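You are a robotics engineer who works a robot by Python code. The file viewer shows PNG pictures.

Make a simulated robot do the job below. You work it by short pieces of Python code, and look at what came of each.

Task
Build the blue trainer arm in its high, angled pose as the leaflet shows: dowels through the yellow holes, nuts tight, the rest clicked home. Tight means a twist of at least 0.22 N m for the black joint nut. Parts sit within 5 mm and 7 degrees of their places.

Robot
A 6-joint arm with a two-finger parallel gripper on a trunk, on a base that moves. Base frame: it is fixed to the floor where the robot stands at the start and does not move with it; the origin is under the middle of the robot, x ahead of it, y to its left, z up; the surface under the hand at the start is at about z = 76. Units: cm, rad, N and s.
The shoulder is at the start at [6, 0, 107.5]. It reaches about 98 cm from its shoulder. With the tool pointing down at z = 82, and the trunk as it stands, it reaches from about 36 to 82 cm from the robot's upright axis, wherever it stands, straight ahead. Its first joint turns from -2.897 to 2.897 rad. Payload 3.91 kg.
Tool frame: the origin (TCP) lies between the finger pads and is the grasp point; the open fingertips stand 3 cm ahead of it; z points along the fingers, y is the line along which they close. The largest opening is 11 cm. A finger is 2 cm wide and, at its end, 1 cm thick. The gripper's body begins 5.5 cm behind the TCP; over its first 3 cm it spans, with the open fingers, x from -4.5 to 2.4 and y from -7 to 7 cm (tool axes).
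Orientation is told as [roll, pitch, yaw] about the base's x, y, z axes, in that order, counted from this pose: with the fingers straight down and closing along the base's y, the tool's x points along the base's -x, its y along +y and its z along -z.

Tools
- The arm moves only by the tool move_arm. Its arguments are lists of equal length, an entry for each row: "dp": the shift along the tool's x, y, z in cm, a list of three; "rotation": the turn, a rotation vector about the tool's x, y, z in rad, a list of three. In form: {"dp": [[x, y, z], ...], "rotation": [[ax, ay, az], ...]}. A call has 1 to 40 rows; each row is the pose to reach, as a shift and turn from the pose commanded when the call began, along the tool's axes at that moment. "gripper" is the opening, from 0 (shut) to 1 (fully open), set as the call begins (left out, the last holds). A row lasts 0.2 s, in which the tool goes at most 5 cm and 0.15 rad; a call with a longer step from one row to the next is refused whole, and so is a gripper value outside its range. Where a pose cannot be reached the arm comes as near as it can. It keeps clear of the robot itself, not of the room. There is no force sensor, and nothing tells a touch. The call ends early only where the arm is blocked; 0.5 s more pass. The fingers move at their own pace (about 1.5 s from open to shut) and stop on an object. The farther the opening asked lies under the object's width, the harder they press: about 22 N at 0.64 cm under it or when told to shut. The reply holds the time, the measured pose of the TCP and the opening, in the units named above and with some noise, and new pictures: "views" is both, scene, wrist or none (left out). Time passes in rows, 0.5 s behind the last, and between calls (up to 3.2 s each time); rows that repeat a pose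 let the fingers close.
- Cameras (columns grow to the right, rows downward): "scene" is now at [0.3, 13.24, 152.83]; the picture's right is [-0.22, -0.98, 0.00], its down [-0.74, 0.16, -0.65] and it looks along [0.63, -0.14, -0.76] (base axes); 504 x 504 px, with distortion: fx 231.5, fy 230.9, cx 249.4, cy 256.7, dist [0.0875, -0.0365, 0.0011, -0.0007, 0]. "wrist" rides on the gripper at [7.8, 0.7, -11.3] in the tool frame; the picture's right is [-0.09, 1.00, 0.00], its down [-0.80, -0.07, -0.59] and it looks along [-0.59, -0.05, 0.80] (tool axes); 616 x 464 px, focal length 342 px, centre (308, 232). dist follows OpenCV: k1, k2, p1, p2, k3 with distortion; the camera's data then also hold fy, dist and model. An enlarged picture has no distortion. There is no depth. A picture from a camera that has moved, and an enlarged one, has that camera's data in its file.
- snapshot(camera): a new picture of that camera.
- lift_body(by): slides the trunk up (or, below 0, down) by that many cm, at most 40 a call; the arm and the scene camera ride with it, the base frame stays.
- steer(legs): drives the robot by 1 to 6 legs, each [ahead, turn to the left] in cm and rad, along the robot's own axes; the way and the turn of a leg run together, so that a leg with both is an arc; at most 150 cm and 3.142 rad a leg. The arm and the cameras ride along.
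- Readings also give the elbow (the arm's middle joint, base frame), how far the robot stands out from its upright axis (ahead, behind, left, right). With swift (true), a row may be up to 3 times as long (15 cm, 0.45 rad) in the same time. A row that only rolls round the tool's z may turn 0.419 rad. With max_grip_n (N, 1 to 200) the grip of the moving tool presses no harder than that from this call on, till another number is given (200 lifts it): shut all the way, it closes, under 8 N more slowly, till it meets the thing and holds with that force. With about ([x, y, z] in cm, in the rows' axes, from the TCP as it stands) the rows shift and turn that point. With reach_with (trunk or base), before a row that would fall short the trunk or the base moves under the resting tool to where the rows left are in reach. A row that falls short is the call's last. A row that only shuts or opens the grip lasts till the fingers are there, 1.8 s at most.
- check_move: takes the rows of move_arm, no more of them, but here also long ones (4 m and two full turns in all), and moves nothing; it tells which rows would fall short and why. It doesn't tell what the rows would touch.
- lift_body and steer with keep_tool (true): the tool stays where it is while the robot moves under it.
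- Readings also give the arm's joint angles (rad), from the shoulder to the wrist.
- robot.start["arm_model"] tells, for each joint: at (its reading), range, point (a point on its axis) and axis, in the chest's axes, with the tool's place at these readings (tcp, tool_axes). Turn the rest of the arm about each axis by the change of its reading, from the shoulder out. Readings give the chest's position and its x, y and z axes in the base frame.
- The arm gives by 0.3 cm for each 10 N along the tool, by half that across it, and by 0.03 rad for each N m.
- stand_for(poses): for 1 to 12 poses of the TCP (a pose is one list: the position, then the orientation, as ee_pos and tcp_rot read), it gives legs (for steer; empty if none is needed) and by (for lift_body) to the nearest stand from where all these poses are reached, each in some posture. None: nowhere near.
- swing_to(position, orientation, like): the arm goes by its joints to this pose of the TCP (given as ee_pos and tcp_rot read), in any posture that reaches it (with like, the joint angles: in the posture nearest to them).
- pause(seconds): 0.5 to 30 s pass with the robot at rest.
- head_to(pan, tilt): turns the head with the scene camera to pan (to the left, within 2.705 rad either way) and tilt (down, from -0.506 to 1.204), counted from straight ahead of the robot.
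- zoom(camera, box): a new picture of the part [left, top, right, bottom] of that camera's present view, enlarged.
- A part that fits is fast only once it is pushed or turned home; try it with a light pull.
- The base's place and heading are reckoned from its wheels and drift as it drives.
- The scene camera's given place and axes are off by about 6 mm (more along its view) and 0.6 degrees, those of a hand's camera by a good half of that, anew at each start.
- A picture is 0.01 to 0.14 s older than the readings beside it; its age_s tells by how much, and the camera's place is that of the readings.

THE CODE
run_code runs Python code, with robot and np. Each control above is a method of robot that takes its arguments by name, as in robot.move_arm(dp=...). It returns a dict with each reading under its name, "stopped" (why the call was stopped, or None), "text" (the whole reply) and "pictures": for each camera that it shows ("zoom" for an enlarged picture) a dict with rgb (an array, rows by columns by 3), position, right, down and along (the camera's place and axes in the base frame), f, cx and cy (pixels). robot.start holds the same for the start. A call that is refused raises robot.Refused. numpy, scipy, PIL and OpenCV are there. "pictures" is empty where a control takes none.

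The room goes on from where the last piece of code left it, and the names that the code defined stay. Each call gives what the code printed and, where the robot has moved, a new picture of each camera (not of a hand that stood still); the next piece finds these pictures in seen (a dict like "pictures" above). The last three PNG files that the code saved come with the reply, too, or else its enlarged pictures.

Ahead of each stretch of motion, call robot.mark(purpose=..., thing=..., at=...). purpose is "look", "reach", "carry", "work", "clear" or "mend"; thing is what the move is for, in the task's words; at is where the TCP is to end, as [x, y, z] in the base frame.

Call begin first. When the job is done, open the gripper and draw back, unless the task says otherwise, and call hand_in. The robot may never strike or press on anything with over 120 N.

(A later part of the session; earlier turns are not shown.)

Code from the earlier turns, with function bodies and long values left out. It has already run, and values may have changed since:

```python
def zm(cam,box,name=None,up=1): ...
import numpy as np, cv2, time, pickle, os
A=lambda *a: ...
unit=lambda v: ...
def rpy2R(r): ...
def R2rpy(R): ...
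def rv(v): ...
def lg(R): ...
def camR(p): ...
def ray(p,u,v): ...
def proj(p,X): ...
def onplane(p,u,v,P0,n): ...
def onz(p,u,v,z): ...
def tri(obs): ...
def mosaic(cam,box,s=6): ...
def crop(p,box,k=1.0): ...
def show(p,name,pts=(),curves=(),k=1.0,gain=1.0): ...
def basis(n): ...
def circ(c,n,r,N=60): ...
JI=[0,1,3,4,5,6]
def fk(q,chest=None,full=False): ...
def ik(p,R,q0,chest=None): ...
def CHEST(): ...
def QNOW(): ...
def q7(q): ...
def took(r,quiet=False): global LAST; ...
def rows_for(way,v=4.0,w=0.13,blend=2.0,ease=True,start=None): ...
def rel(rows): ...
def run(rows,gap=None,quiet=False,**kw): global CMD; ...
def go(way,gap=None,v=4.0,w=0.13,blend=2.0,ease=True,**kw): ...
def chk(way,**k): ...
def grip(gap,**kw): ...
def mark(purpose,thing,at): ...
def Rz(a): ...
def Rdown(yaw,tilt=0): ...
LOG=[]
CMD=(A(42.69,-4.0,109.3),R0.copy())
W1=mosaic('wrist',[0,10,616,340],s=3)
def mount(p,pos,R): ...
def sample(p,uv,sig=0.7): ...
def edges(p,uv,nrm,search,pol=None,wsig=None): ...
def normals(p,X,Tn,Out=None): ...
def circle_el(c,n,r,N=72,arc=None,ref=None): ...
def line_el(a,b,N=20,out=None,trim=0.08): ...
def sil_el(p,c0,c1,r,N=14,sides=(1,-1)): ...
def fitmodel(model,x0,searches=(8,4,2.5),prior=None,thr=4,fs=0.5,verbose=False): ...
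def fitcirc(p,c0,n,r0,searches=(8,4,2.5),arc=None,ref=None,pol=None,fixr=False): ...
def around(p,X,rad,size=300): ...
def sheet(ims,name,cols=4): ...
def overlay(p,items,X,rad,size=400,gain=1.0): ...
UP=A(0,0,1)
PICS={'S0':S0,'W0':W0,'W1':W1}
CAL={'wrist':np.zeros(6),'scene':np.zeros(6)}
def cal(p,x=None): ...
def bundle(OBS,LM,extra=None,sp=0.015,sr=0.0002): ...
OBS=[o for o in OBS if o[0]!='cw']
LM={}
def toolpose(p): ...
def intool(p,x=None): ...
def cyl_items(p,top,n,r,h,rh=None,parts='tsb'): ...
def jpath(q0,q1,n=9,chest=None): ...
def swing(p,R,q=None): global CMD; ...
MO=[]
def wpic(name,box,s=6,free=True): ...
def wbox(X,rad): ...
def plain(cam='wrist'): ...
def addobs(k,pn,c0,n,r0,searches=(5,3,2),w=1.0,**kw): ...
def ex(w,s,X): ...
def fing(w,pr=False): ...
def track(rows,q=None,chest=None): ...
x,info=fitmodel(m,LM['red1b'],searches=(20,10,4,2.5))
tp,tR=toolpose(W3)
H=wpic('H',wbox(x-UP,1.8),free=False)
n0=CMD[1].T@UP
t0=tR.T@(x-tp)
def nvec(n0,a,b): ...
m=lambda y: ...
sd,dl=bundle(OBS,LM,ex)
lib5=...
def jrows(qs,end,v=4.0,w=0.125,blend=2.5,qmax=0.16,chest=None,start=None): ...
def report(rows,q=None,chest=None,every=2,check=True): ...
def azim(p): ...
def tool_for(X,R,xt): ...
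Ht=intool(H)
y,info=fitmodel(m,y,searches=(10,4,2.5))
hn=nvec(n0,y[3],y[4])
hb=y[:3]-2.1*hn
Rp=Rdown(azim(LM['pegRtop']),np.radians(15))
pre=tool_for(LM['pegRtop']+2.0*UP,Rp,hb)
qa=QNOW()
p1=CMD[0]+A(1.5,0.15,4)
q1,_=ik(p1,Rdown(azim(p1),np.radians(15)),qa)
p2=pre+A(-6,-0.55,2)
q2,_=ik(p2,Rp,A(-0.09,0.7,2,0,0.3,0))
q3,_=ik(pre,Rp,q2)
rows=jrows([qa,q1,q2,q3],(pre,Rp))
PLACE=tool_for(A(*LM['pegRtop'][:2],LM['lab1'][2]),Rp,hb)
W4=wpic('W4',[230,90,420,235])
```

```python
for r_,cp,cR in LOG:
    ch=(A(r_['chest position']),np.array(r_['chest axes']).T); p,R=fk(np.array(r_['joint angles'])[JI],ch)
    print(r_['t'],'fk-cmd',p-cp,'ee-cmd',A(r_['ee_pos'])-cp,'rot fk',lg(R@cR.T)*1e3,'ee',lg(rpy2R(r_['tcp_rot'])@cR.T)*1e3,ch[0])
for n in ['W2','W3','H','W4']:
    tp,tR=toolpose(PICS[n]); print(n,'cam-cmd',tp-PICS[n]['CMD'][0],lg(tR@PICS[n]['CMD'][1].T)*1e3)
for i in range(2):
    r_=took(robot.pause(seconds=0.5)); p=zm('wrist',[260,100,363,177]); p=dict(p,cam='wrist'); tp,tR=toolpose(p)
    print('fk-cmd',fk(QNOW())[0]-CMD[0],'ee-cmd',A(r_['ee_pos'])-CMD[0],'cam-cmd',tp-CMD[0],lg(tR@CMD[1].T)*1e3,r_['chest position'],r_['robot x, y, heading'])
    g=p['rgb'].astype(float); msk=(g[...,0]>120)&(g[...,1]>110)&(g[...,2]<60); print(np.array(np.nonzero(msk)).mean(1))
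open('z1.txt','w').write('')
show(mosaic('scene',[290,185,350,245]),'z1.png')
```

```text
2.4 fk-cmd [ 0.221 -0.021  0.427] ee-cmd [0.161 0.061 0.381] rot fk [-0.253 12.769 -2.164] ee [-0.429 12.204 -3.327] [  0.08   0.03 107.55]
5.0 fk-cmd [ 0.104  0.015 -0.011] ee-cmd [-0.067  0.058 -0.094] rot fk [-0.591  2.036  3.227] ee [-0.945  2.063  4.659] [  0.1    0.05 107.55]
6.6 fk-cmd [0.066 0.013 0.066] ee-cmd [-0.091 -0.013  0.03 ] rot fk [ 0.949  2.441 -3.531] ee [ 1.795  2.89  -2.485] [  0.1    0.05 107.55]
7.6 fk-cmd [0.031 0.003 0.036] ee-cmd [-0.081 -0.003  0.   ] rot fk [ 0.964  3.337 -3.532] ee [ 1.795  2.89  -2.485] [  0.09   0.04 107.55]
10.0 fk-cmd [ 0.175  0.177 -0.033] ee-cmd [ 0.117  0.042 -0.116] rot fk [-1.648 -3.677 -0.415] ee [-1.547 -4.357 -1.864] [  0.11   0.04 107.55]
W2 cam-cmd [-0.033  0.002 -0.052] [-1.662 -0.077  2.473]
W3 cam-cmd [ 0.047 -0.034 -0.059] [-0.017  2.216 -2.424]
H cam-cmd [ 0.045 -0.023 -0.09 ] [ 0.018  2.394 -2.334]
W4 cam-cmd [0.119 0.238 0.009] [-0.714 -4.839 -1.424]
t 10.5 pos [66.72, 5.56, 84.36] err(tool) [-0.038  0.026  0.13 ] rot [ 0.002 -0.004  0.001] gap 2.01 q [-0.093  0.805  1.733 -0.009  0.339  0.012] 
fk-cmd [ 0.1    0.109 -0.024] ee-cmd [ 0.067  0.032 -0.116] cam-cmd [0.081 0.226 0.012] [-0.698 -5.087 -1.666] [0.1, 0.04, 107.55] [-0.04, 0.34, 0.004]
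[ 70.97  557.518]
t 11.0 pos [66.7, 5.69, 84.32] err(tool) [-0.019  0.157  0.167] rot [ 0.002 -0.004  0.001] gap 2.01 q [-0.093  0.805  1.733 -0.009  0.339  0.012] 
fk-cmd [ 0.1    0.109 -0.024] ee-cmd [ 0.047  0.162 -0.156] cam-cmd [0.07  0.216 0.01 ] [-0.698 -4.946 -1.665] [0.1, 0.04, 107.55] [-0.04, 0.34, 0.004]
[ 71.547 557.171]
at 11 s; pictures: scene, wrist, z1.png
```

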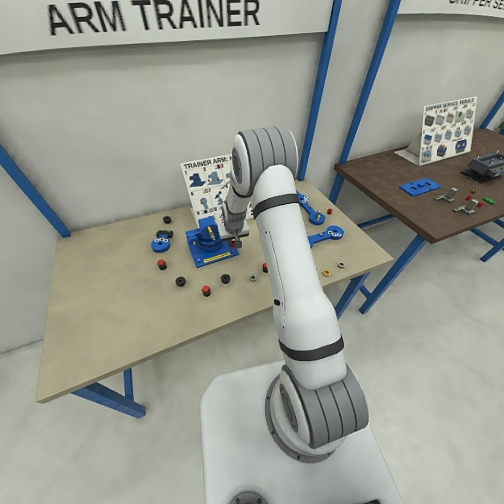

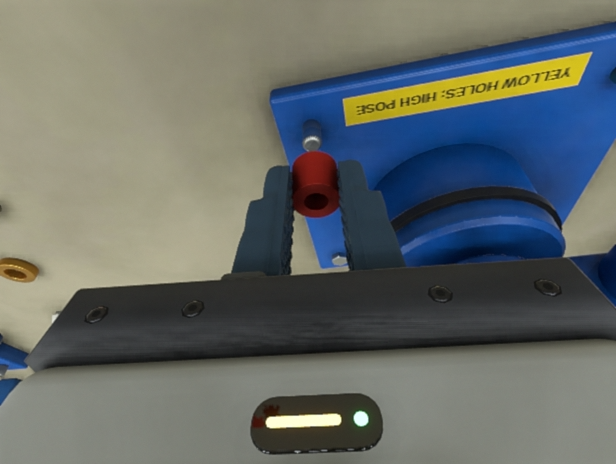

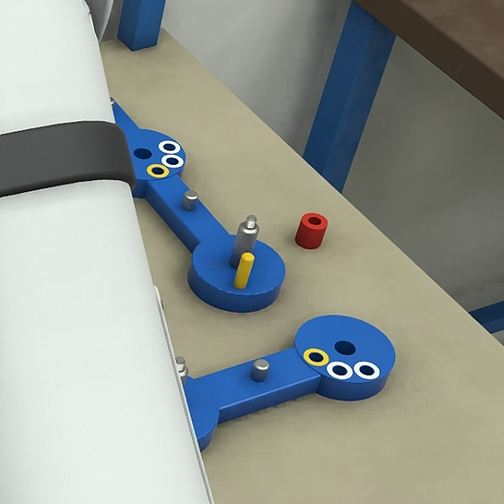

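```python
W4=wpic('W4',[255,35,616,275]); MO.pop()
def corner(p,X,t1,t2,L1=1.2,L2=1.2,pol=None):
    """refine corner X with edges along t1,t2 (in the plane of both)"""
    m=lambda x:[(p,line_el(X+x[0]*t1+x[1]*t2,X+x[0]*t1+x[1]*t2+L*t,14,out=-o),pol) for t,o,L in [(t1,t2,L1),(t2,t1,L2)]]
    x,info=fitmodel(m,[0,0],searches=(max(3,0.25*p['f']/np.linalg.norm(X-p['position'])),3,2)); return X+x[0]*t1+x[1]*t2,info
ll=LM['pegLtop']-LM['pegRtop']; ll[2]=0; l=unit(ll); d=np.cross(l,UP)
dirs={'lab1':(l,-d),'lab2':(l,d),'lab3':(-l,d),'lab4':(-l,-d)}
for pn,ks in [('S0',dirs),('S2',dirs),('W0',['lab1','lab2']),('W1',dirs),('W4',dirs)]:
    p=cal(PICS[pn])
    for k in ks:
        X,info=corner(p,LM[k],*dirs[k],L1=1.3,L2=1.5,pol=A(-1,-1,1)); print(pn,k,X-LM[k],info['rms'],info['inl'])
        OBS[:]=[o for o in OBS if not(o[0]==k and o[1]==pn)]; OBS.append((k,pn,proj(p,X),2. if pn=='W4' else 1.))
sd,dl=bundle(OBS,LM,ex,sp=0.04); print(fing(CAL['wrist'],True), 'cam in tool',intool(W1)['position']); print(dl)
for k in ['red1b','spA','pegRtop','pegLtop','lab1','lab2','lab3','lab4']: print(k,LM[k],sd[k])
print(np.linalg.norm(LM['lab1']-LM['lab4']),np.linalg.norm(LM['lab1']-LM['lab2']),np.linalg.norm(LM['pegRtop']-LM['pegLtop']))
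```

```text
W4 tool-cmd [-0.089  0.208  0.013] [ 1.533 -4.863  1.313]
S0 lab1 [ 0.005 -0.056  0.   ] 0.09 1.0
S0 lab2 [-0.019 -0.025  0.   ] 0.09 1.0
S0 lab3 [-0.004 -0.015  0.   ] 0.1 1.0
S0 lab4 [ 0.061 -0.02   0.   ] 0.09 1.0
S2 lab1 [-0.003 -0.037  0.   ] 0.09 1.0
S2 lab2 [-0.03  -0.005  0.   ] 0.12 1.0
S2 lab3 [-0.008  0.011  0.   ] 0.09 1.0
S2 lab4 [0.054 0.004 0.   ] 0.11 1.0
W0 lab1 [-0.001 -0.053  0.   ] 0.11 1.0
W0 lab2 [-0.047 -0.023  0.   ] 0.07 1.0
W1 lab1 [0.153 0.034 0.   ] 0.11 1.0
W1 lab2 [0.099 0.061 0.   ] 0.1 1.0
W1 lab3 [0.128 0.085 0.   ] 0.1 1.0
W1 lab4 [0.196 0.078 0.   ] 0.12 1.0
W4 lab1 [0.183 0.126 0.   ] 0.1 1.0
W4 lab2 [0.169 0.161 0.   ] 0.12 1.0
W4 lab3 [0.186 0.207 0.   ] 0.16 1.0
numpy/_core/_methods.py:222: RuntimeWarning: Degrees of freedom <= 0 for slice
  ret = _var(a, axis=axis, dtype=dtype, out=out, ddof=ddof,
numpy/_core/_methods.py:180: RuntimeWarning: invalid value encountered in divide
  arrmean = um.true_divide(arrmean, div, out=arrmean,
numpy/_core/_methods.py:214: RuntimeWarning: invalid value encountered in scalar divide
  ret = ret.dtype.type(ret / rcount)
<string>:55: RuntimeWarning: Mean of empty slice.
numpy/_core/_methods.py:144: RuntimeWarning: invalid value encountered in scalar divide
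  ret = ret.dtype.type(ret / rcount)
W4 lab4 [1.243e+11 2.437e+10 0.000e+00] nan nan
wrist [-0.432  0.146  0.184] [-3.957  2.73  -0.173] sd [0.019 0.112 0.119] [1.65  1.262 1.259]
scene [0.095 0.883 0.156] [ 6.094 -4.162 -7.72 ] sd [0.155 0.2   0.165] [1.925 1.81  1.31 ]
rms 266.4743055125216 worst [('lab4', 'W4', array([  563.2, -2397.1])), ('lab4', 'W1', array([-556.7,  535.9])), ('lab4', 'S2', array([   1.9, -511.5])), ('lab4', 'S0', array([   0.8, -511. ]))]
ztip 2.8002310975618343 [ 0.934 -5.533  2.8  ] [-0.921 -5.53   2.8  ] [0.97  5.601 2.8  ] [-0.958  5.584  2.8  ] [ 0.96  -2.551  2.8  ] [0.991 2.583 2.8  ]
[ 0.083  1.014  0.784 -0.799 -0.018 -0.397 -0.836  0.096] cam in tool [  7.612   0.29  -11.258]
{'W0': array([-0.02 ,  0.024, -0.014, -0.   , -0.   ,  0.   ]), 'W1': array([ 0.024, -0.067, -0.127, -0.001, -0.002,  0.   ]), 'W2': array([ 0.012,  0.025,  0.008, -0.   ,  0.   ,  0.   ]), 'W2b': array([ 0.012,  0.036,  0.036, -0.   , -0.   ,  0.   ]), 'W3': array([ 0.045, -0.072, -0.006,  0.   ,  0.   ,  0.   ]), 'W4': array([-0.044, -0.029, -0.023,  0.   ,  0.   , -0.   ])}
red1b [41.304  2.845 78.233] [0.09  0.03  0.144]
spA [52.149  0.444 77.352] [0.087 0.03  0.138]
pegRtop [67.449  5.7   78.975] [0.112 0.049 0.139]
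pegLtop [64.512 20.627 78.974] [0.106 0.064 0.139]
lab1 [67.383  7.598 77.44 ] [0.093 0.044 0.135]
lab2 [65.797  7.283 77.435] [0.091 0.042 0.135]
lab3 [63.546 18.588 77.431] [0.091 0.051 0.135]
lab4 [80.784 17.604 77.423] [59.429  4.862  0.136]
16.72431100382865 1.6174275466904466 15.21346266716555
at 11 s; pictures: 129_zoom.png, 130_zoom.png, 131_zoom.png
```

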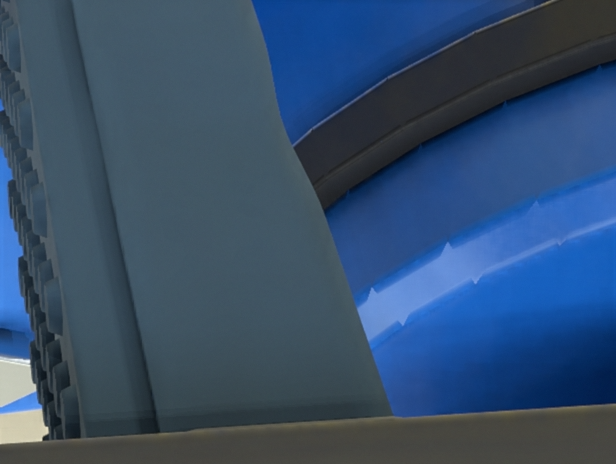

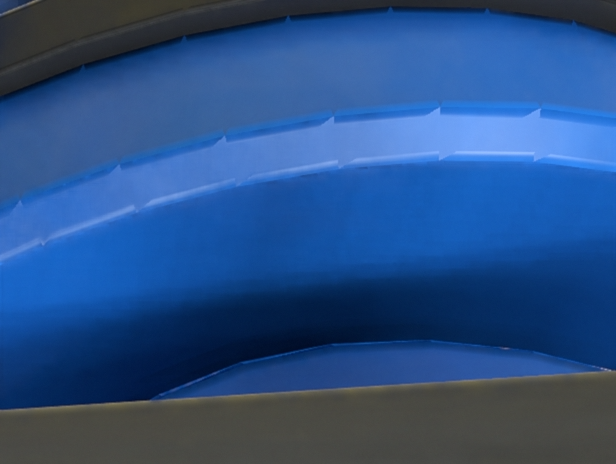

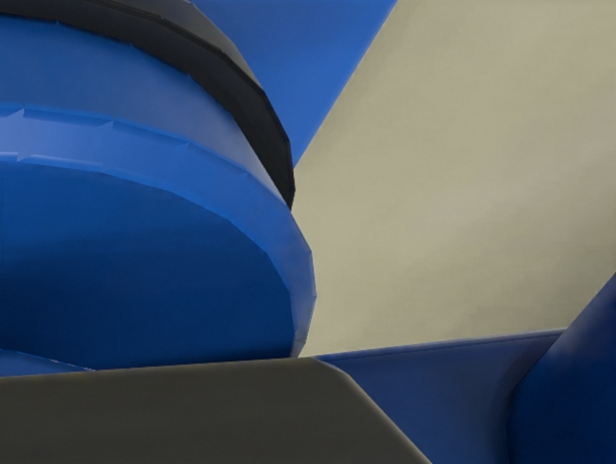

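```python
OBS[:]=[o for o in OBS if not(o[0]=='lab4' and o[1]=='W4')]
p=cal(PICS['W4']); X,info=corner(p,LM['lab3']+LM['lab1']-LM['lab2'],*dirs['lab4'],L1=1.3,L2=1.3,pol=A(-1,-1,1)); print(X,info['rms'],info['inl']); OBS.append(('lab4','W4',proj(p,X),2.))
sd,dl=bundle(OBS,LM,ex,sp=0.04); print(fing(CAL['wrist'],True), 'cam in tool',intool(W1)['position']); print(dl)
for k in ['red1b','spA','pegRtop','pegLtop','lab1','lab2','lab3','lab4']: print(k,LM[k],sd[k])
print(np.linalg.norm(LM['lab1']-LM['lab4']),np.linalg.norm(LM['lab1']-LM['lab2']),np.linalg.norm(LM['pegRtop']-LM['pegLtop']))
W4=cal(PICS['W4'],CAL['wrist']+dl['W4']); ZP=LM['lab1'][2]-0.02
def peg_items(p,base,n,r,h,far=True,bot=True):
    base=A(base); n=unit(n); v=p['position']-base; it=[(p,e) for e in sil_el(p,base,base+(h-0.15)*n,r)]
    if bot: it.append((p,circle_el(base,n,r,arc=(-70,70),ref=v)))
    if far: it.append((p,circle_el(base+(h-0.03)*n,n,r-0.07,arc=(140,220),ref=v)))
    return it
m1=lambda x: peg_items(W4,[x[0],x[1],ZP],UP,x[2],x[3])
x,info=fitmodel(m1,[*LM['pegRtop'][:2],0.47,1.55],searches=(10,6,3)); print('peg',x,info['rms'],info['inl']); PEG=x
ps=[cal(PICS[n],CAL[PICS[n]['cam']]+dl.get(n,0)) for n in ['W2','W3']]
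m2=lambda x: sum([cyl_items(p,x[:3],UP,x[3],x[4],x[5],parts='tb') for p in ps],[])
x,info=fitmodel(m2,[*LM['red1b'],1.09,2.1,0.538],searches=(10,6,3)); print('red dims',x,info['rms'],info['inl']); RD=x[3:]
tp,tR=toolpose(W4)
m3=lambda y: cyl_items(W4,y[:3],nvec(UP,y[3],y[4]),*RD,parts='tb')
y,info=fitmodel(m3,[*(tp+tR@(hb+2.1*hn)),0,0],searches=(20,10,4,2.5)); print('held',y,info['rms'],info['inl']); nb=nvec(UP,y[3],y[4]); bot=y[:3]-RD[1]*nb
print('bottom',bot,'to go',A(*PEG[:2],ZP)-bot)
overlay(W4,m1(PEG)+m3(y),bot,3,600).save('z1.png')
```

```text
[65.173 18.95  77.437] 0.3 1.0
wrist [-0.422  0.121  0.181] [-3.366  1.704 -0.982] sd [0.018 0.111 0.118] [1.685 1.219 1.244]
scene [0.034 0.476 0.111] [  1.308  -3.593 -10.581] sd [0.145 0.191 0.161] [1.841 1.698 1.285]
rms 0.3888521045275879 worst [('lab3', 'S0', array([-1.1,  0.1])), ('lab4', 'S0', array([-0.6,  0.9])), ('lab2', 'W0', array([0.5, 0.9])), ('lab3', 'W1', array([-0.6,  0.9]))]
ztip 2.816896786819468 [ 0.962 -5.541  2.817] [-0.894 -5.538  2.817] [1.004 5.593 2.817] [-0.922  5.575  2.817] [ 0.989 -2.558  2.817] [1.023 2.576 2.817]
[ 0.47   0.734  0.469 -0.732  0.181 -0.162 -0.609  0.488] cam in tool [  7.632   0.302 -11.245]
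{'W0': array([-0.001,  0.038, -0.02 , -0.   ,  0.   ,  0.   ]), 'W1': array([-0.001,  0.01 , -0.121,  0.002, -0.001, -0.   ]), 'W2': array([ 0.011,  0.038,  0.013, -0.   ,  0.   ,  0.   ]), 'W2b': array([ 0.007,  0.009,  0.027, -0.   , -0.   ,  0.   ]), 'W3': array([ 0.027, -0.048, -0.004,  0.   ,  0.   ,  0.   ]), 'W4': array([-0.044, -0.05 , -0.02 ,  0.   , -0.   , -0.   ])}
red1b [41.264  2.82  78.256] [0.091 0.029 0.141]
spA [52.145  0.432 77.269] [0.088 0.029 0.135]
pegRtop [67.462  5.715 78.849] [0.113 0.049 0.138]
pegLtop [64.49  20.654 78.849] [0.108 0.063 0.138]
lab1 [67.399  7.6   77.317] [0.095 0.043 0.134]
lab2 [65.805  7.283 77.315] [0.093 0.041 0.133]
lab3 [63.538 18.621 77.316] [0.093 0.049 0.134]
lab4 [65.131 18.935 77.321] [0.094 0.05  0.134]
11.559313941943104 1.624957068426042 15.23154233177354
<string>:38: RuntimeWarning: invalid value encountered in sqrt
peg [67.453  5.72   0.502  1.61 ] 0.28 0.88
red dims [41.259  2.817 78.259  1.09   2.11   0.542] 0.65 0.91
held [67.351  5.765 82.963  0.005 -0.001] 0.67 0.9
bottom [67.362  5.762 80.854] to go [ 0.091 -0.042 -3.557]
at 11 s; pictures: z1.png
```

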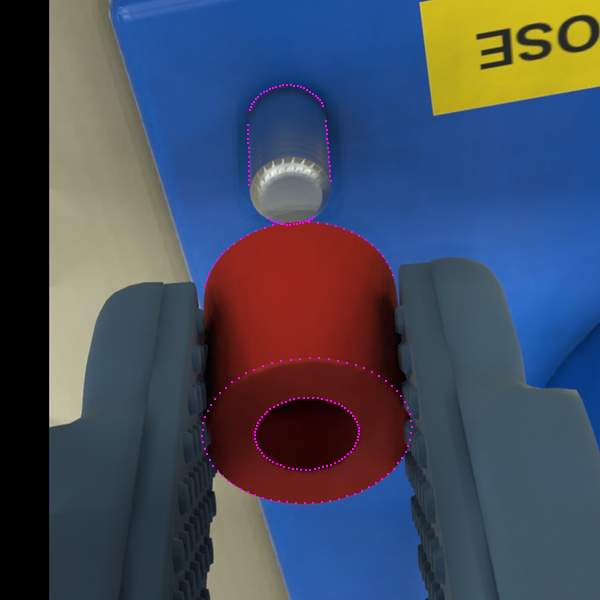

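```python
l=unit((LM['lab3']+LM['lab4']-LM['lab1']-LM['lab2'])*A(1,1,0)); d=np.cross(l,UP); YAW=np.arctan2(d[1],d[0]); RT=Rz(YAW)
labc=sum(LM[k] for k in dirs)/4; pr=A(*PEG[:2],ZP); OT=pr+l*((labc-pr)@l); print('yaw',YAW,'OT',OT,'peg lat',(pr-OT)@l,'label',RT.T@(labc-OT))
LAB=[RT.T@(LM[k]-OT) for k in ['lab1','lab2','lab3','lab4']]; PL=abs((pr-OT)@l)
def label_items(p,O,R):
    X=[O+R@x for x in LAB]; c=sum(X)/4
    return [(p,line_el(X[i],X[(i+1)%4],30 if i%2 else 10,out=(X[i]+X[(i+1)%4])/2-c),A(-1,-1,1)) for i in range(4)]
def sleeve_check(side,name,far=False,searches=(14,7,3),O=None,R=None):
    O=OT if O is None else O; R=RT if R is None else R
    pg=O+R@A(0,side*PL,0)
    p=wpic(name,wbox([pg,pg+3.8*UP]+[O+R@x for x in LAB],1.1),free=False)
    m1=lambda x: peg_items(p,O+x[:3]+Rz(x[3])@R@A(0,side*PL,0),UP,0.502,1.61,far=far)+label_items(p,O+x[:3],Rz(x[3])@R)
    x,i1=fitmodel(m1,[0,0,0,0],searches=searches,prior=lambda x:x[3]/0.002); pg=O+x[:3]+Rz(x[3])@R@A(0,side*PL,0)
    tp,tR=toolpose(p)
    m3=lambda y: cyl_items(p,y[:3],nvec(UP,y[3],y[4]),*RD,parts='tb')
    y,i3=fitmodel(m3,[*(tp+tR@(hb+2.1*hn)),0,0],searches=(20,10,4,2.5)); bot=y[:3]-RD[1]*nvec(UP,y[3],y[4])
    print('stand',x,i1['rms'],i1['inl'],'held tilt',y[3:],i3['rms'],i3['inl'],'in tool',tR.T@(bot-tp),'to go',pg-bot)
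    overlay(p,m1(x)+m3(y),bot,2.6,500).save('z1.png'); return pg-bot
tg=A(*PEG[:2],ZP)-bot
go([(CMD[0]+tg+1.85*UP,CMD[1])],v=1.0,blend=1)
tg=sleeve_check(-1,'W5')
```

```text
yaw 0.19741363759523886 OT [65.955 13.207 77.297] peg lat -7.635479252801359 label [-0.497  0.     0.02 ]
t 12.0 pos [66.78, 5.48, 82.65] err(tool) [-0.004 -0.009  0.125] rot [ 0.002 -0.004  0.001] gap 2.0 q [-0.091  0.84   1.726 -0.007  0.311  0.007] 
W5 tool-cmd [-0.029  0.055  0.094] [ 1.324 -5.809  1.52 ]
stand [ 0.015 -0.003 -0.01  -0.   ] 0.23 0.99 held tilt [ 0.004 -0.   ] 0.68 0.84 in tool [0.3   0.009 3.638] to go [ 0.006  0.106 -1.811]
at 12 s; pictures: scene, wrist, z1.png
```

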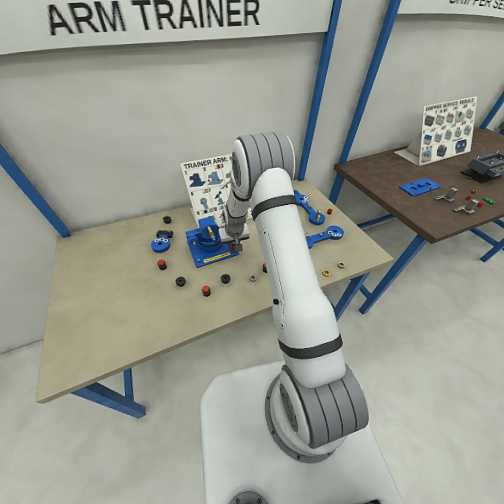

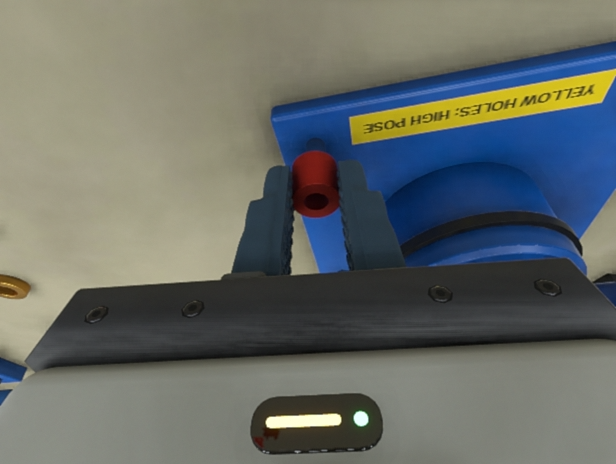

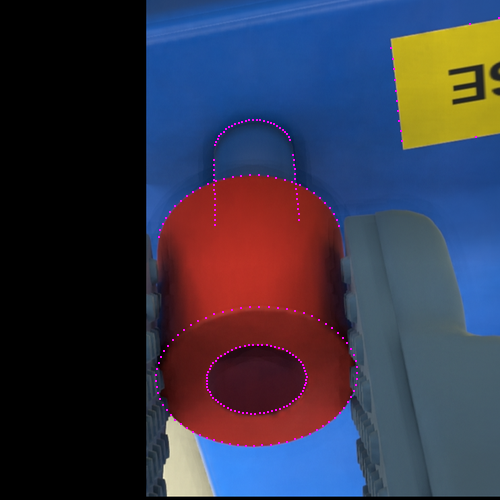

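```python
mark('work','red sleeve',CMD[0]+tg)
p0=CMD[0]+A(tg[0],0.09,0)
run([(p0,CMD[1]),(p0-0.15*UP,CMD[1]),(p0-0.4*UP,CMD[1]),(p0-0.65*UP,CMD[1])])
tg=sleeve_check(-1,'W6')
```

```text
t 13.0 pos [66.82, 5.56, 82.5] err(tool) [-0.165 -0.022 -0.35 ] rot [ 0.003 -0.007  0.002] gap 2.0 q [-0.093  0.845  1.723 -0.007  0.307  0.01 ] 
W6 tool-cmd [-0.198 -0.016 -0.285] [ 3.166 -7.527  3.411]
stand [ 0.129 -0.093 -0.146 -0.002] 0.2 0.98 held tilt [ 0.007 -0.002] 0.67 0.86 in tool [0.308 0.009 3.622] to go [ 0.037 -0.004 -1.721]
at 13 s; pictures: scene, wrist, z1.png
```

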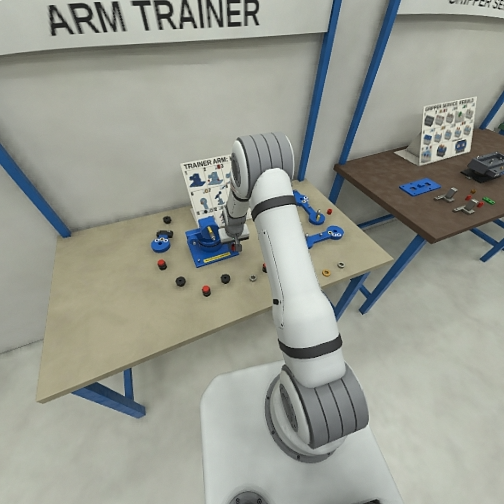

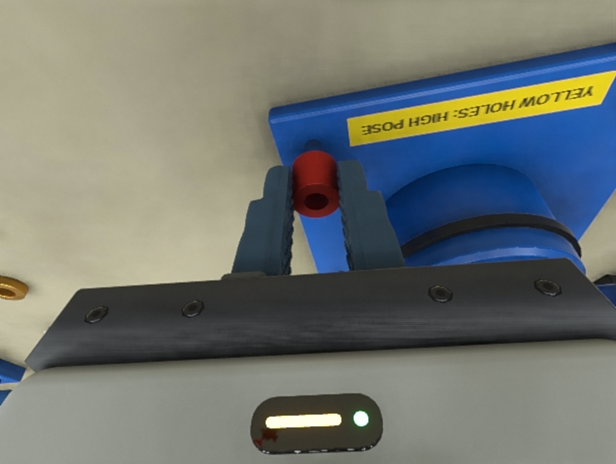

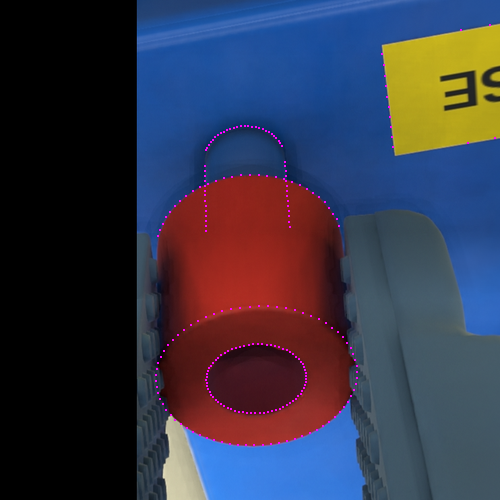

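```python
RD=RD*1.1/RD[0]
mark('mend','red sleeve',CMD[0]+A(-0.12,0,-1.2))
p0=CMD[0].copy(); R=CMD[1]
run([(p0+A(0,0,0.3),R),(p0+A(-0.06,0,0.33),R),(p0+A(-0.13,-0.01,0.3),R),(p0+A(-0.13,-0.01,0.15),R)])
tg=sleeve_check(-1,'W7')
```

```text
t 14.1 pos [66.63, 5.57, 82.4] err(tool) [-0.045  0.003 -0.123] rot [ 0.003 -0.007  0.002] gap 2.0 q [-0.093  0.843  1.731 -0.007  0.3    0.009] 
W7 tool-cmd [ 0.155  0.14  -0.079] [ 3.233 -7.532  0.898]
stand [ 0.266  0.108 -0.096  0.   ] 0.42 0.75 held tilt [ 0.006 -0.004] 0.68 0.93 in tool [0.243 0.003 3.755] to go [ 0.522  0.079 -1.419]
at 14 s; pictures: scene, wrist, z1.png
```

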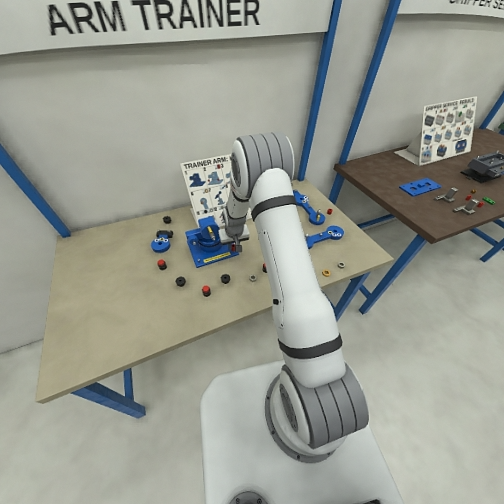

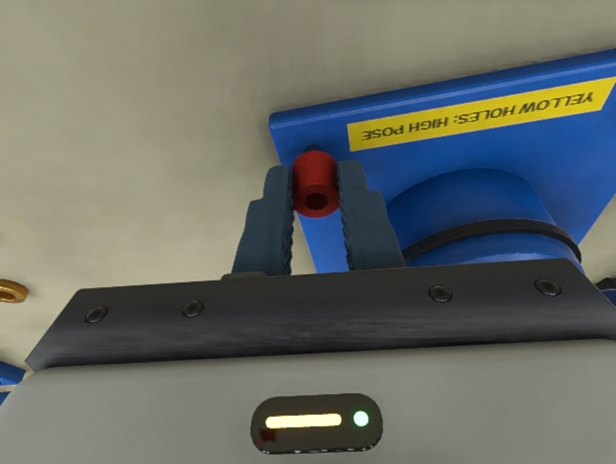

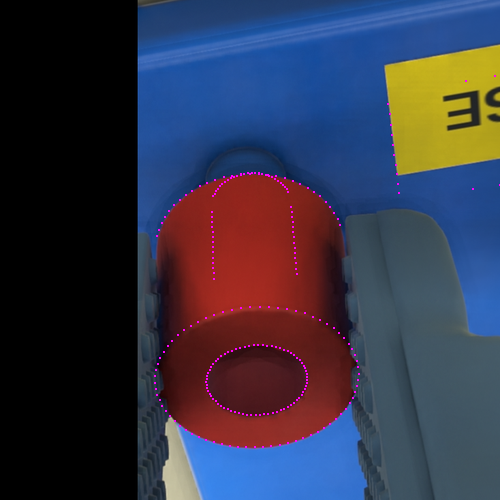

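```python
def sleeve_fit(side,name,O=None,R=None,save=True):
    O=OT if O is None else O; R=RT if R is None else R; p=cal(PICS[name])
    m0=lambda x: label_items(p,O+x[:3],Rz(x[3])@R)
    x,i1=fitmodel(m0,[0,0,0,0],searches=(40,20,7,3),prior=lambda x:np.r_[x[3]/0.002,x[:3]/0.3],thr=12); pg=O+x[:3]+Rz(x[3])@R@A(0,side*PL,0)
    tp,tR=toolpose(p)
    m3=lambda y: cyl_items(p,y[:3],nvec(UP,y[3],y[4]),*RD,parts='tb')
    y,i3=fitmodel(m3,[*(tp+tR@(hb+2.1*hn)),0,0],searches=(20,10,4,2.5)); bot=y[:3]-RD[1]*nvec(UP,y[3],y[4])
    print(name,'stand',x,i1['rms'],i1['inl'],'held tilt',y[3:],i3['inl'],'in tool',tR.T@(bot-tp),'to go',pg-bot)
    if save: overlay(p,m0(x)+peg_items(p,pg,UP,0.502,1.61,far=False)+m3(y),bot,2.6,500,gain=1.4).save('z1.png')
    return pg-bot
PICS['W4']['cam']='wrist'
for n in ['W4','W5','W6','W7']: tg=sleeve_fit(-1,n)
```

```text
W4 stand [0.047 0.044 0.027 0.   ] 0.21 1.0 held tilt [ 0.005 -0.001] 0.9 in tool [0.216 0.003 3.798] to go [-0.01  -0.047 -3.441]
W5 stand [ 0.016 -0.003 -0.01  -0.   ] 0.21 1.0 held tilt [ 0.004 -0.   ] 0.83 in tool [0.232 0.006 3.776] to go [-0.094  0.101 -1.696]
W6 stand [ 0.13  -0.091 -0.147 -0.001] 0.19 1.0 held tilt [ 0.007 -0.002] 0.87 in tool [0.238 0.005 3.762] to go [-0.064 -0.007 -1.605]
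W7 stand [-0.15   0.025 -0.098  0.001] 0.17 1.0 held tilt [ 0.006 -0.004] 0.93 in tool [0.243 0.003 3.755] to go [ 0.112 -0.002 -1.421]
at 14 s; pictures: z1.png
```

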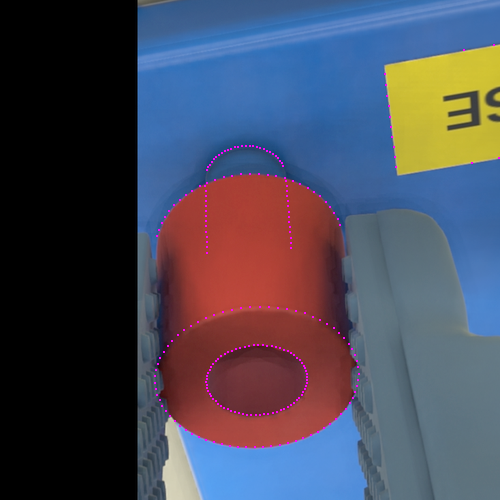

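```python
mark('work','red sleeve',CMD[0]+A(0.04,0,-1.2))
p0=CMD[0].copy(); R=CMD[1]
run([(p0+A(0.04,0,-z),R) for z in [0.2,0.5,0.8,1.1,1.35,1.55]])
def sleeve_check(side,name,O=None,R=None):
    O=OT if O is None else O; R=RT if R is None else R; pg=O+R@A(0,side*PL,0)
    wpic(name,wbox([pg,pg+3.8*UP]+[O+R@x for x in LAB],1.1),free=False); return sleeve_fit(side,name,O,R)
tg=sleeve_check(-1,'W8')
```

```text
t 15.3 pos [66.71, 5.49, 81.06] err(tool) [-0.131 -0.08  -0.318] rot [ 0.003 -0.007  0.002] gap 2.0 q [-0.093  0.871  1.724 -0.009  0.279  0.012] 
W8 tool-cmd [ 0.01   0.107 -0.245] [ 1.664 -6.495  0.996]
W8 stand [-0.055  0.055 -0.129  0.001] 0.13 1.0 held tilt [ 0.006 -0.002] 0.88 in tool [0.243 0.001 3.756] to go [ 0.068  0.048 -0.099]
at 15 s; pictures: scene, wrist, z1.png
```

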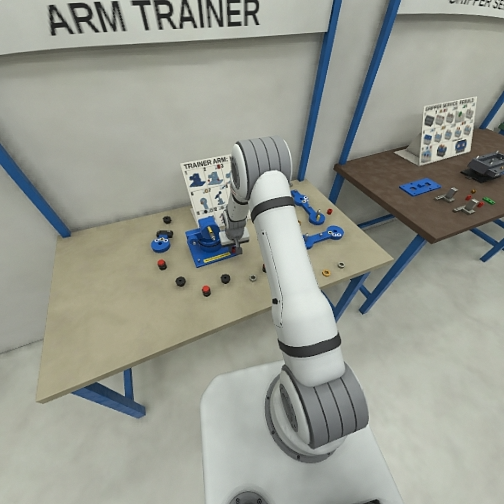

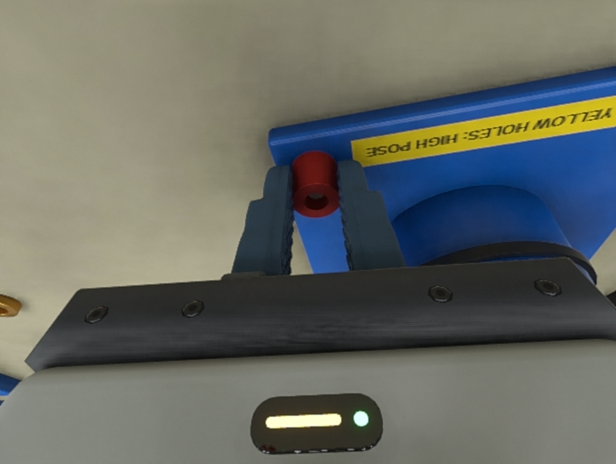

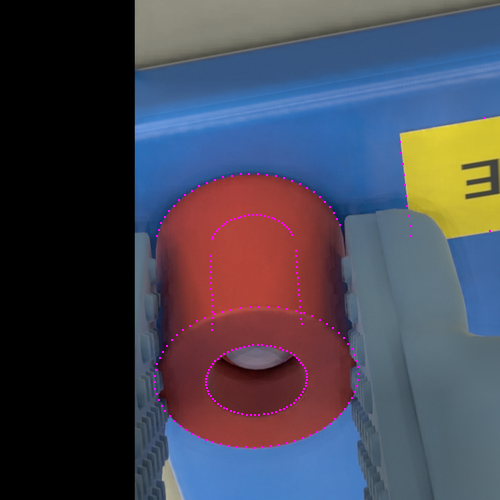

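```python
p0=CMD[0].copy(); R=CMD[1]
run([(p0-0.25*UP,R)])
tg=sleeve_check(-1,'W9')
run([(p0+z*UP,R) for z in [0.2,0.5,0.72]])
tg=sleeve_check(-1,'W10')
```

```text
t 15.7 pos [66.69, 5.49, 81.05] err(tool) [-0.173 -0.078 -0.555] rot [ 0.002 -0.007 -0.001] gap 2.0 q [-0.093  0.873  1.724 -0.009  0.274  0.01 ] 
W9 tool-cmd [-0.05   0.041 -0.592] [  2.911 -10.214   1.991]
W9 stand [-0.05  -0.014 -0.042  0.   ] 0.12 1.0 held tilt [ 0.01  -0.003] 0.85 in tool [ 0.241 -0.     3.76 ] to go [ 0.08   0.051 -0.112]
t 16.8 pos [66.64, 5.5, 81.64] err(tool) [-0.028 -0.064 -0.2  ] rot [ 0.003 -0.001  0.001] gap 2.0 q [-0.094  0.86   1.724 -0.01   0.293  0.014] 
W10 tool-cmd [ 0.     0.052 -0.055] [ 4.087 -4.339  1.101]
W10 stand [-0.034 -0.088 -0.085  0.001] 0.16 1.0 held tilt [ 0.    -0.005] 0.82 in tool [0.256 0.002 3.742] to go [ 0.053 -0.035 -0.604]
at 17 s; pictures: scene, wrist, z1.png
```

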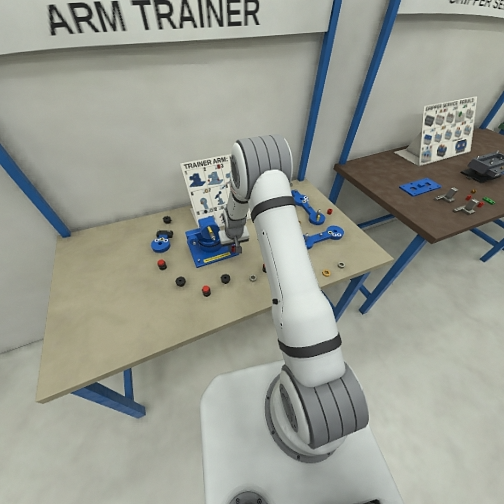

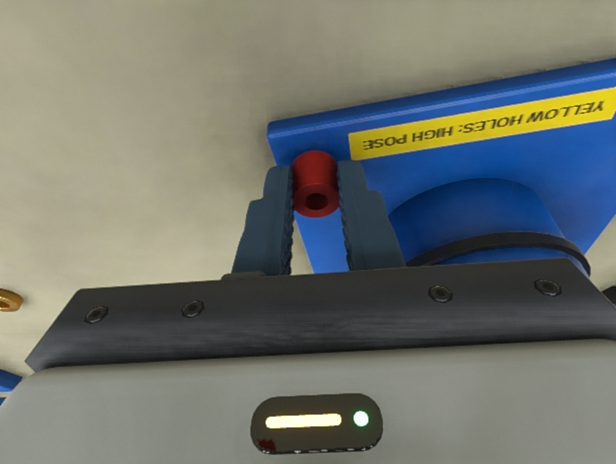

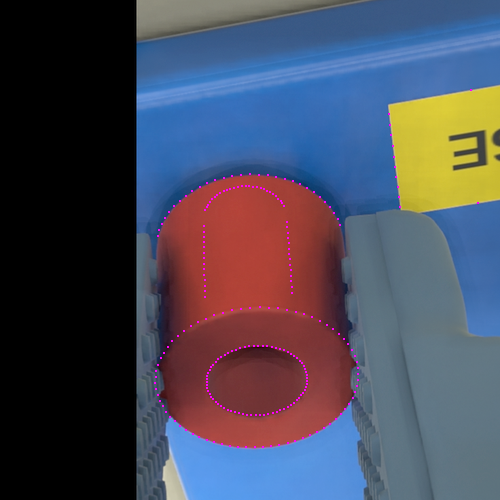

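```python
mark('mend','red sleeve',CMD[0]+A(0,0,-0.5))
p0=CMD[0].copy(); R=CMD[1]
run([(p0+z*UP,R) for z in [0.5,1.2,1.7,1.7,1.45,1.3]])
tg=sleeve_check(-1,'W11')
```

```text
t 18.2 pos [66.78, 5.55, 82.77] err(tool) [-0.123 -0.027  0.001] rot [ 0.003 -0.003  0.001] gap 2.0 q [-0.093  0.836  1.73  -0.007  0.311  0.009] 
W11 tool-cmd [0.034 0.039 0.055] [ 2.013 -3.054  3.024]
W11 stand [-0.05  -0.005 -0.109 -0.002] 0.25 1.0 held tilt [-0.    -0.001] 0.86 in tool [0.236 0.006 3.771] to go [-0.003  0.042 -1.788]
at 18 s; pictures: scene, wrist, z1.png
```

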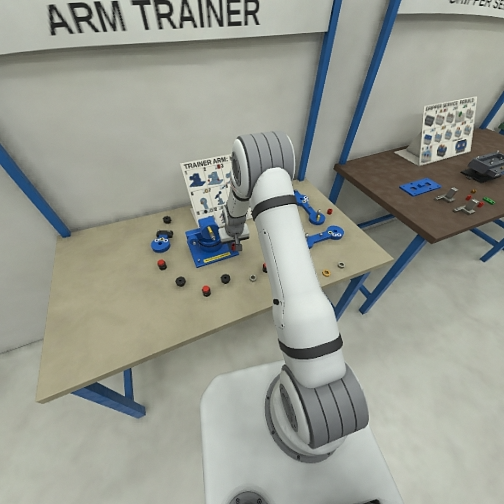

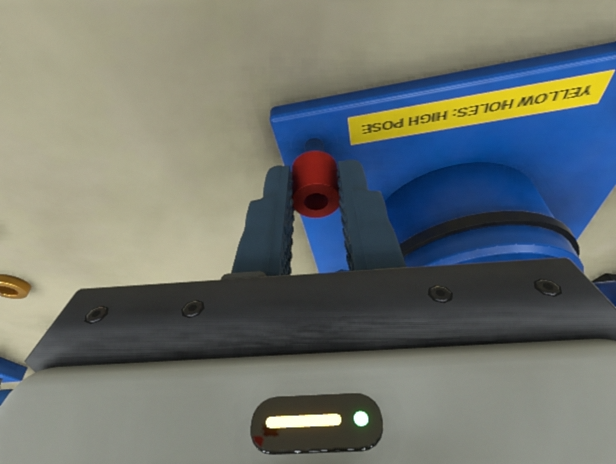

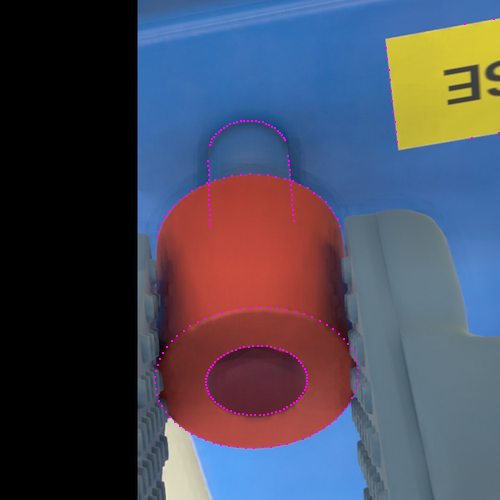

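```python
mark('work','red sleeve',CMD[0]+A(-0.05,0.03,-1.7))
p0=CMD[0]+A(-0.05,0.025,0); R=CMD[1]
run([(p0-z*UP,R) for z in [0.05,0.25,0.5,0.7]])
tg=sleeve_check(-1,'W12')
if tg[2]>-1.5:
    run([(p0-z*UP,R) for z in [1.0,1.4,1.8,2.1,2.4,2.65]])
    tg=sleeve_check(-1,'W13')
```

```text
t 19.2 pos [66.5, 5.46, 82.0] err(tool) [ 0.126 -0.12   0.007] rot [ 0.003 -0.001  0.001] gap 2.0 q [-0.093  0.85   1.73  -0.009  0.298  0.01 ] 
W12 tool-cmd [ 0.068 -0.069  0.016] [ 2.37  -3.874  2.112]
W12 stand [-0.058 -0.136 -0.088 -0.   ] 0.17 1.0 held tilt [-0.001 -0.003] 0.84 in tool [0.248 0.004 3.756] to go [ 0.096  0.004 -1.108]
t 20.6 pos [66.68, 5.59, 80.92] err(tool) [-0.283 -0.007 -0.784] rot [ 0.002 -0.008  0.002] gap 2.0 q [-0.093  0.874  1.723 -0.005  0.276  0.009] 
W13 tool-cmd [-0.277  0.072 -0.885] [  0.831 -11.572   3.931]
W13 stand [ 0.037 -0.001 -0.043 -0.001] 0.11 1.0 held tilt [0.002 0.   ] 0.86 in tool [0.251 0.003 3.756] to go [ 0.074 -0.018 -0.078]
at 21 s; pictures: scene, wrist, z1.png
```

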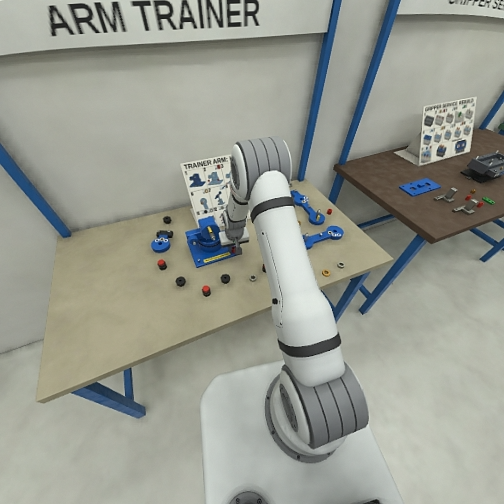

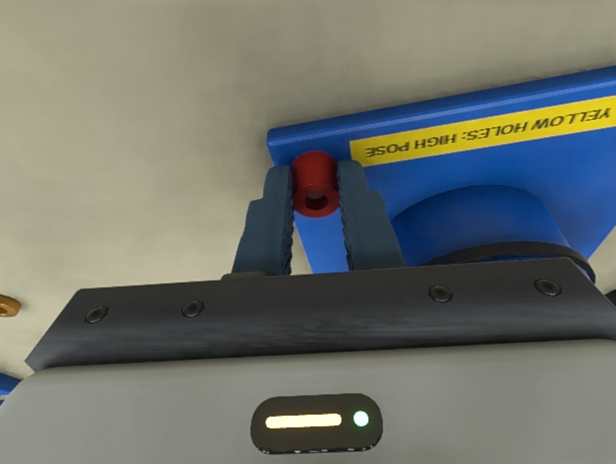

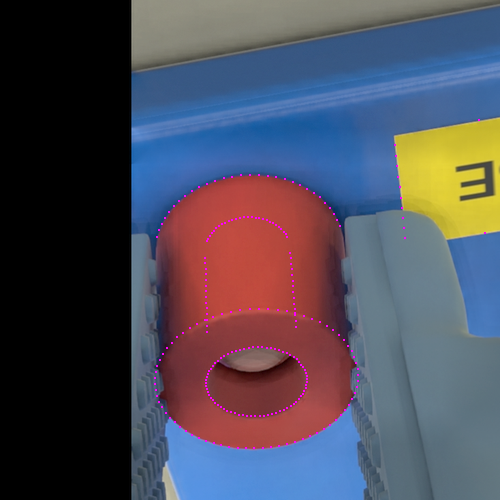

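```python
p0=CMD[0].copy(); R=CMD[1]; print(p0)
run([(A(p0[0],p0[1],z),R) for z in [80.5,80.85,81.05,81.15,81.22]])
tg=sleeve_check(-1,'W14')
```

```text
[66.609  5.591 80.089]
t 22.1 pos [66.68, 5.65, 81.29] err(tool) [-0.092  0.053 -0.048] rot [ 0.001 -0.004 -0.001] gap 2.0 q [-0.093  0.866  1.723 -0.01   0.288  0.012] 
W14 tool-cmd [-0.008 -0.053  0.064] [ 3.944 -4.159  2.012]
W14 stand [-0.012 -0.158 -0.194  0.   ] 0.16 0.99 held tilt [-0.011 -0.005] 0.85 in tool [0.269 0.004 3.736] to go [ 0.086 -0.032 -0.383]
at 22 s; pictures: scene, wrist, z1.png
```

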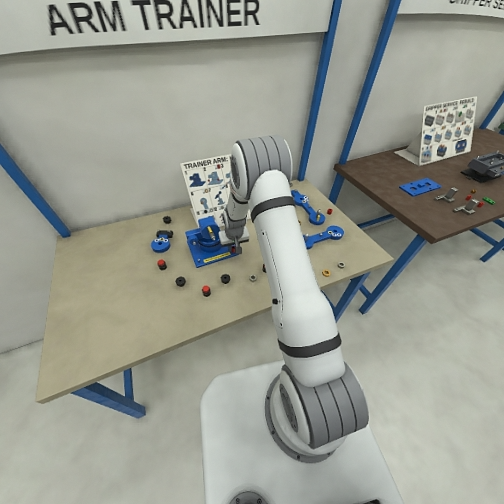

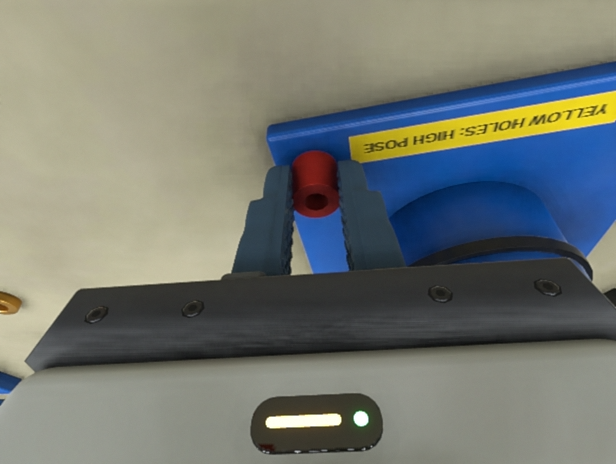

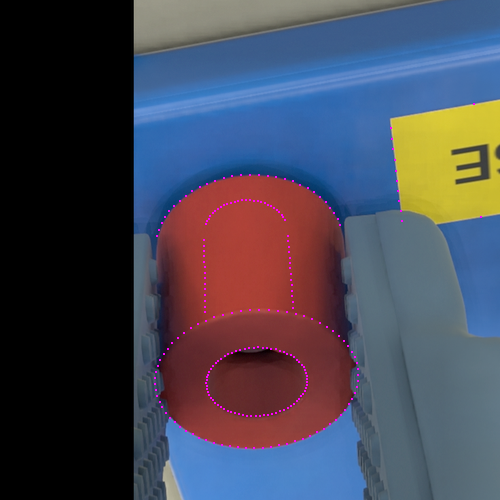

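```python
mark('mend','red sleeve',CMD[0]+A(0,0,-0.2))
p0=CMD[0].copy(); R=CMD[1]
run([(p0,R),(p0,R),(p0+0.25*UP,R),(p0+0.6*UP,R)],gap=0,max_grip_n=2)
tg=sleeve_check(-1,'W15')
```

```text
t 23.5 pos [66.55, 5.49, 81.68] err(tool) [ 0.102 -0.095  0.118] rot [ 0.001 -0.004 -0.001] gap 2.06 q [-0.093  0.852  1.731 -0.009  0.293  0.012] 
W15 tool-cmd [ 0.129 -0.008  0.088] [ 1.337 -4.46   1.561]
W15 stand [-0.006 -0.031 -0.168 -0.001] 0.18 1.0 held tilt [0.066 0.017] 0.83 in tool [0.096 0.022 3.833] to go [ 0.023  0.015 -0.849]
at 23 s; pictures: scene, wrist, z1.png
```

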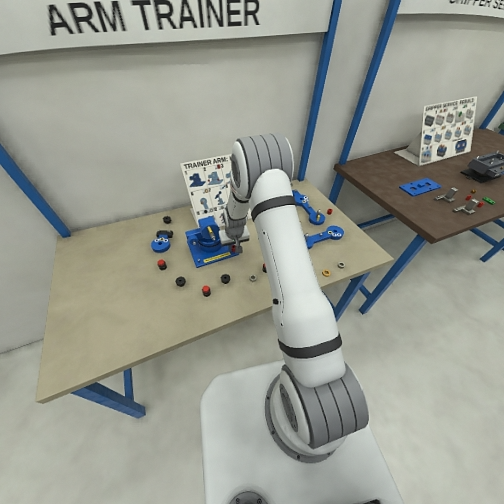

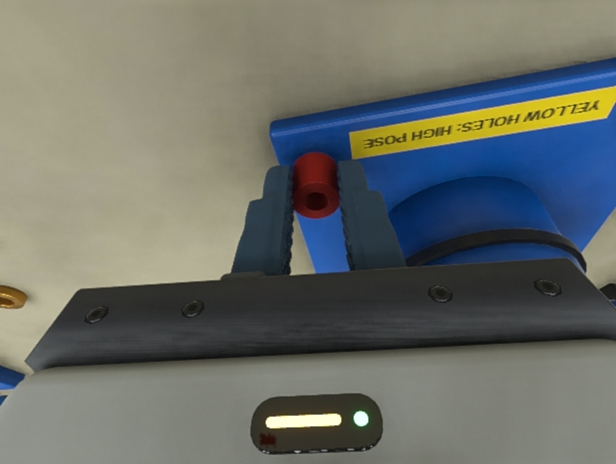

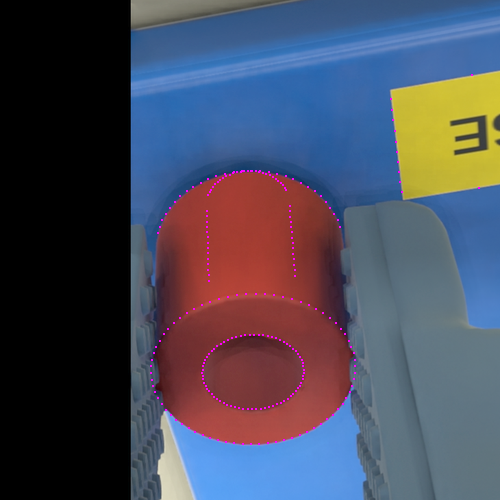

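```python
p0=CMD[0].copy(); R=CMD[1]
u_,v_=basis(UP); nb=nvec(UP,0.066,0.017); Rc=rv(np.cross(nb,UP))
bt=A(0.096,0.022,3.833); b0=p0+R@bt; R2=Rc@R
p1=b0+A(-0.03,0.0,1.0)-R2@bt
run([(p0,R),(p0+0.3*UP,R),(p0+1.2*UP,R),(p1+1.2*UP,R2),(p1+1.2*UP,R2),(p1+0.5*UP,R2),(p1+0.1*UP,R2),(p1,R2)],gap=0,max_grip_n=200)
hb=bt; hn=R.T@nb
tg=sleeve_check(-1,'W16')
```

```text
t 25.3 pos [66.8, 5.68, 82.76] err(tool) [0.045 0.029 0.105] rot [ 0.001 -0.     0.001] gap 1.96 q [-0.098  0.852  1.674 -0.033  0.421  0.035] 
W16 tool-cmd [0.182 0.027 0.083] [ 2.317 -0.19   2.367]
W16 stand [-0.119 -0.102 -0.159 -0.001] 0.23 1.0 held tilt [-0.005 -0.008] 0.89 in tool [0.083 0.013 3.857] to go [-0.005 -0.072 -1.817]
at 25 s; pictures: scene, wrist, z1.png
```

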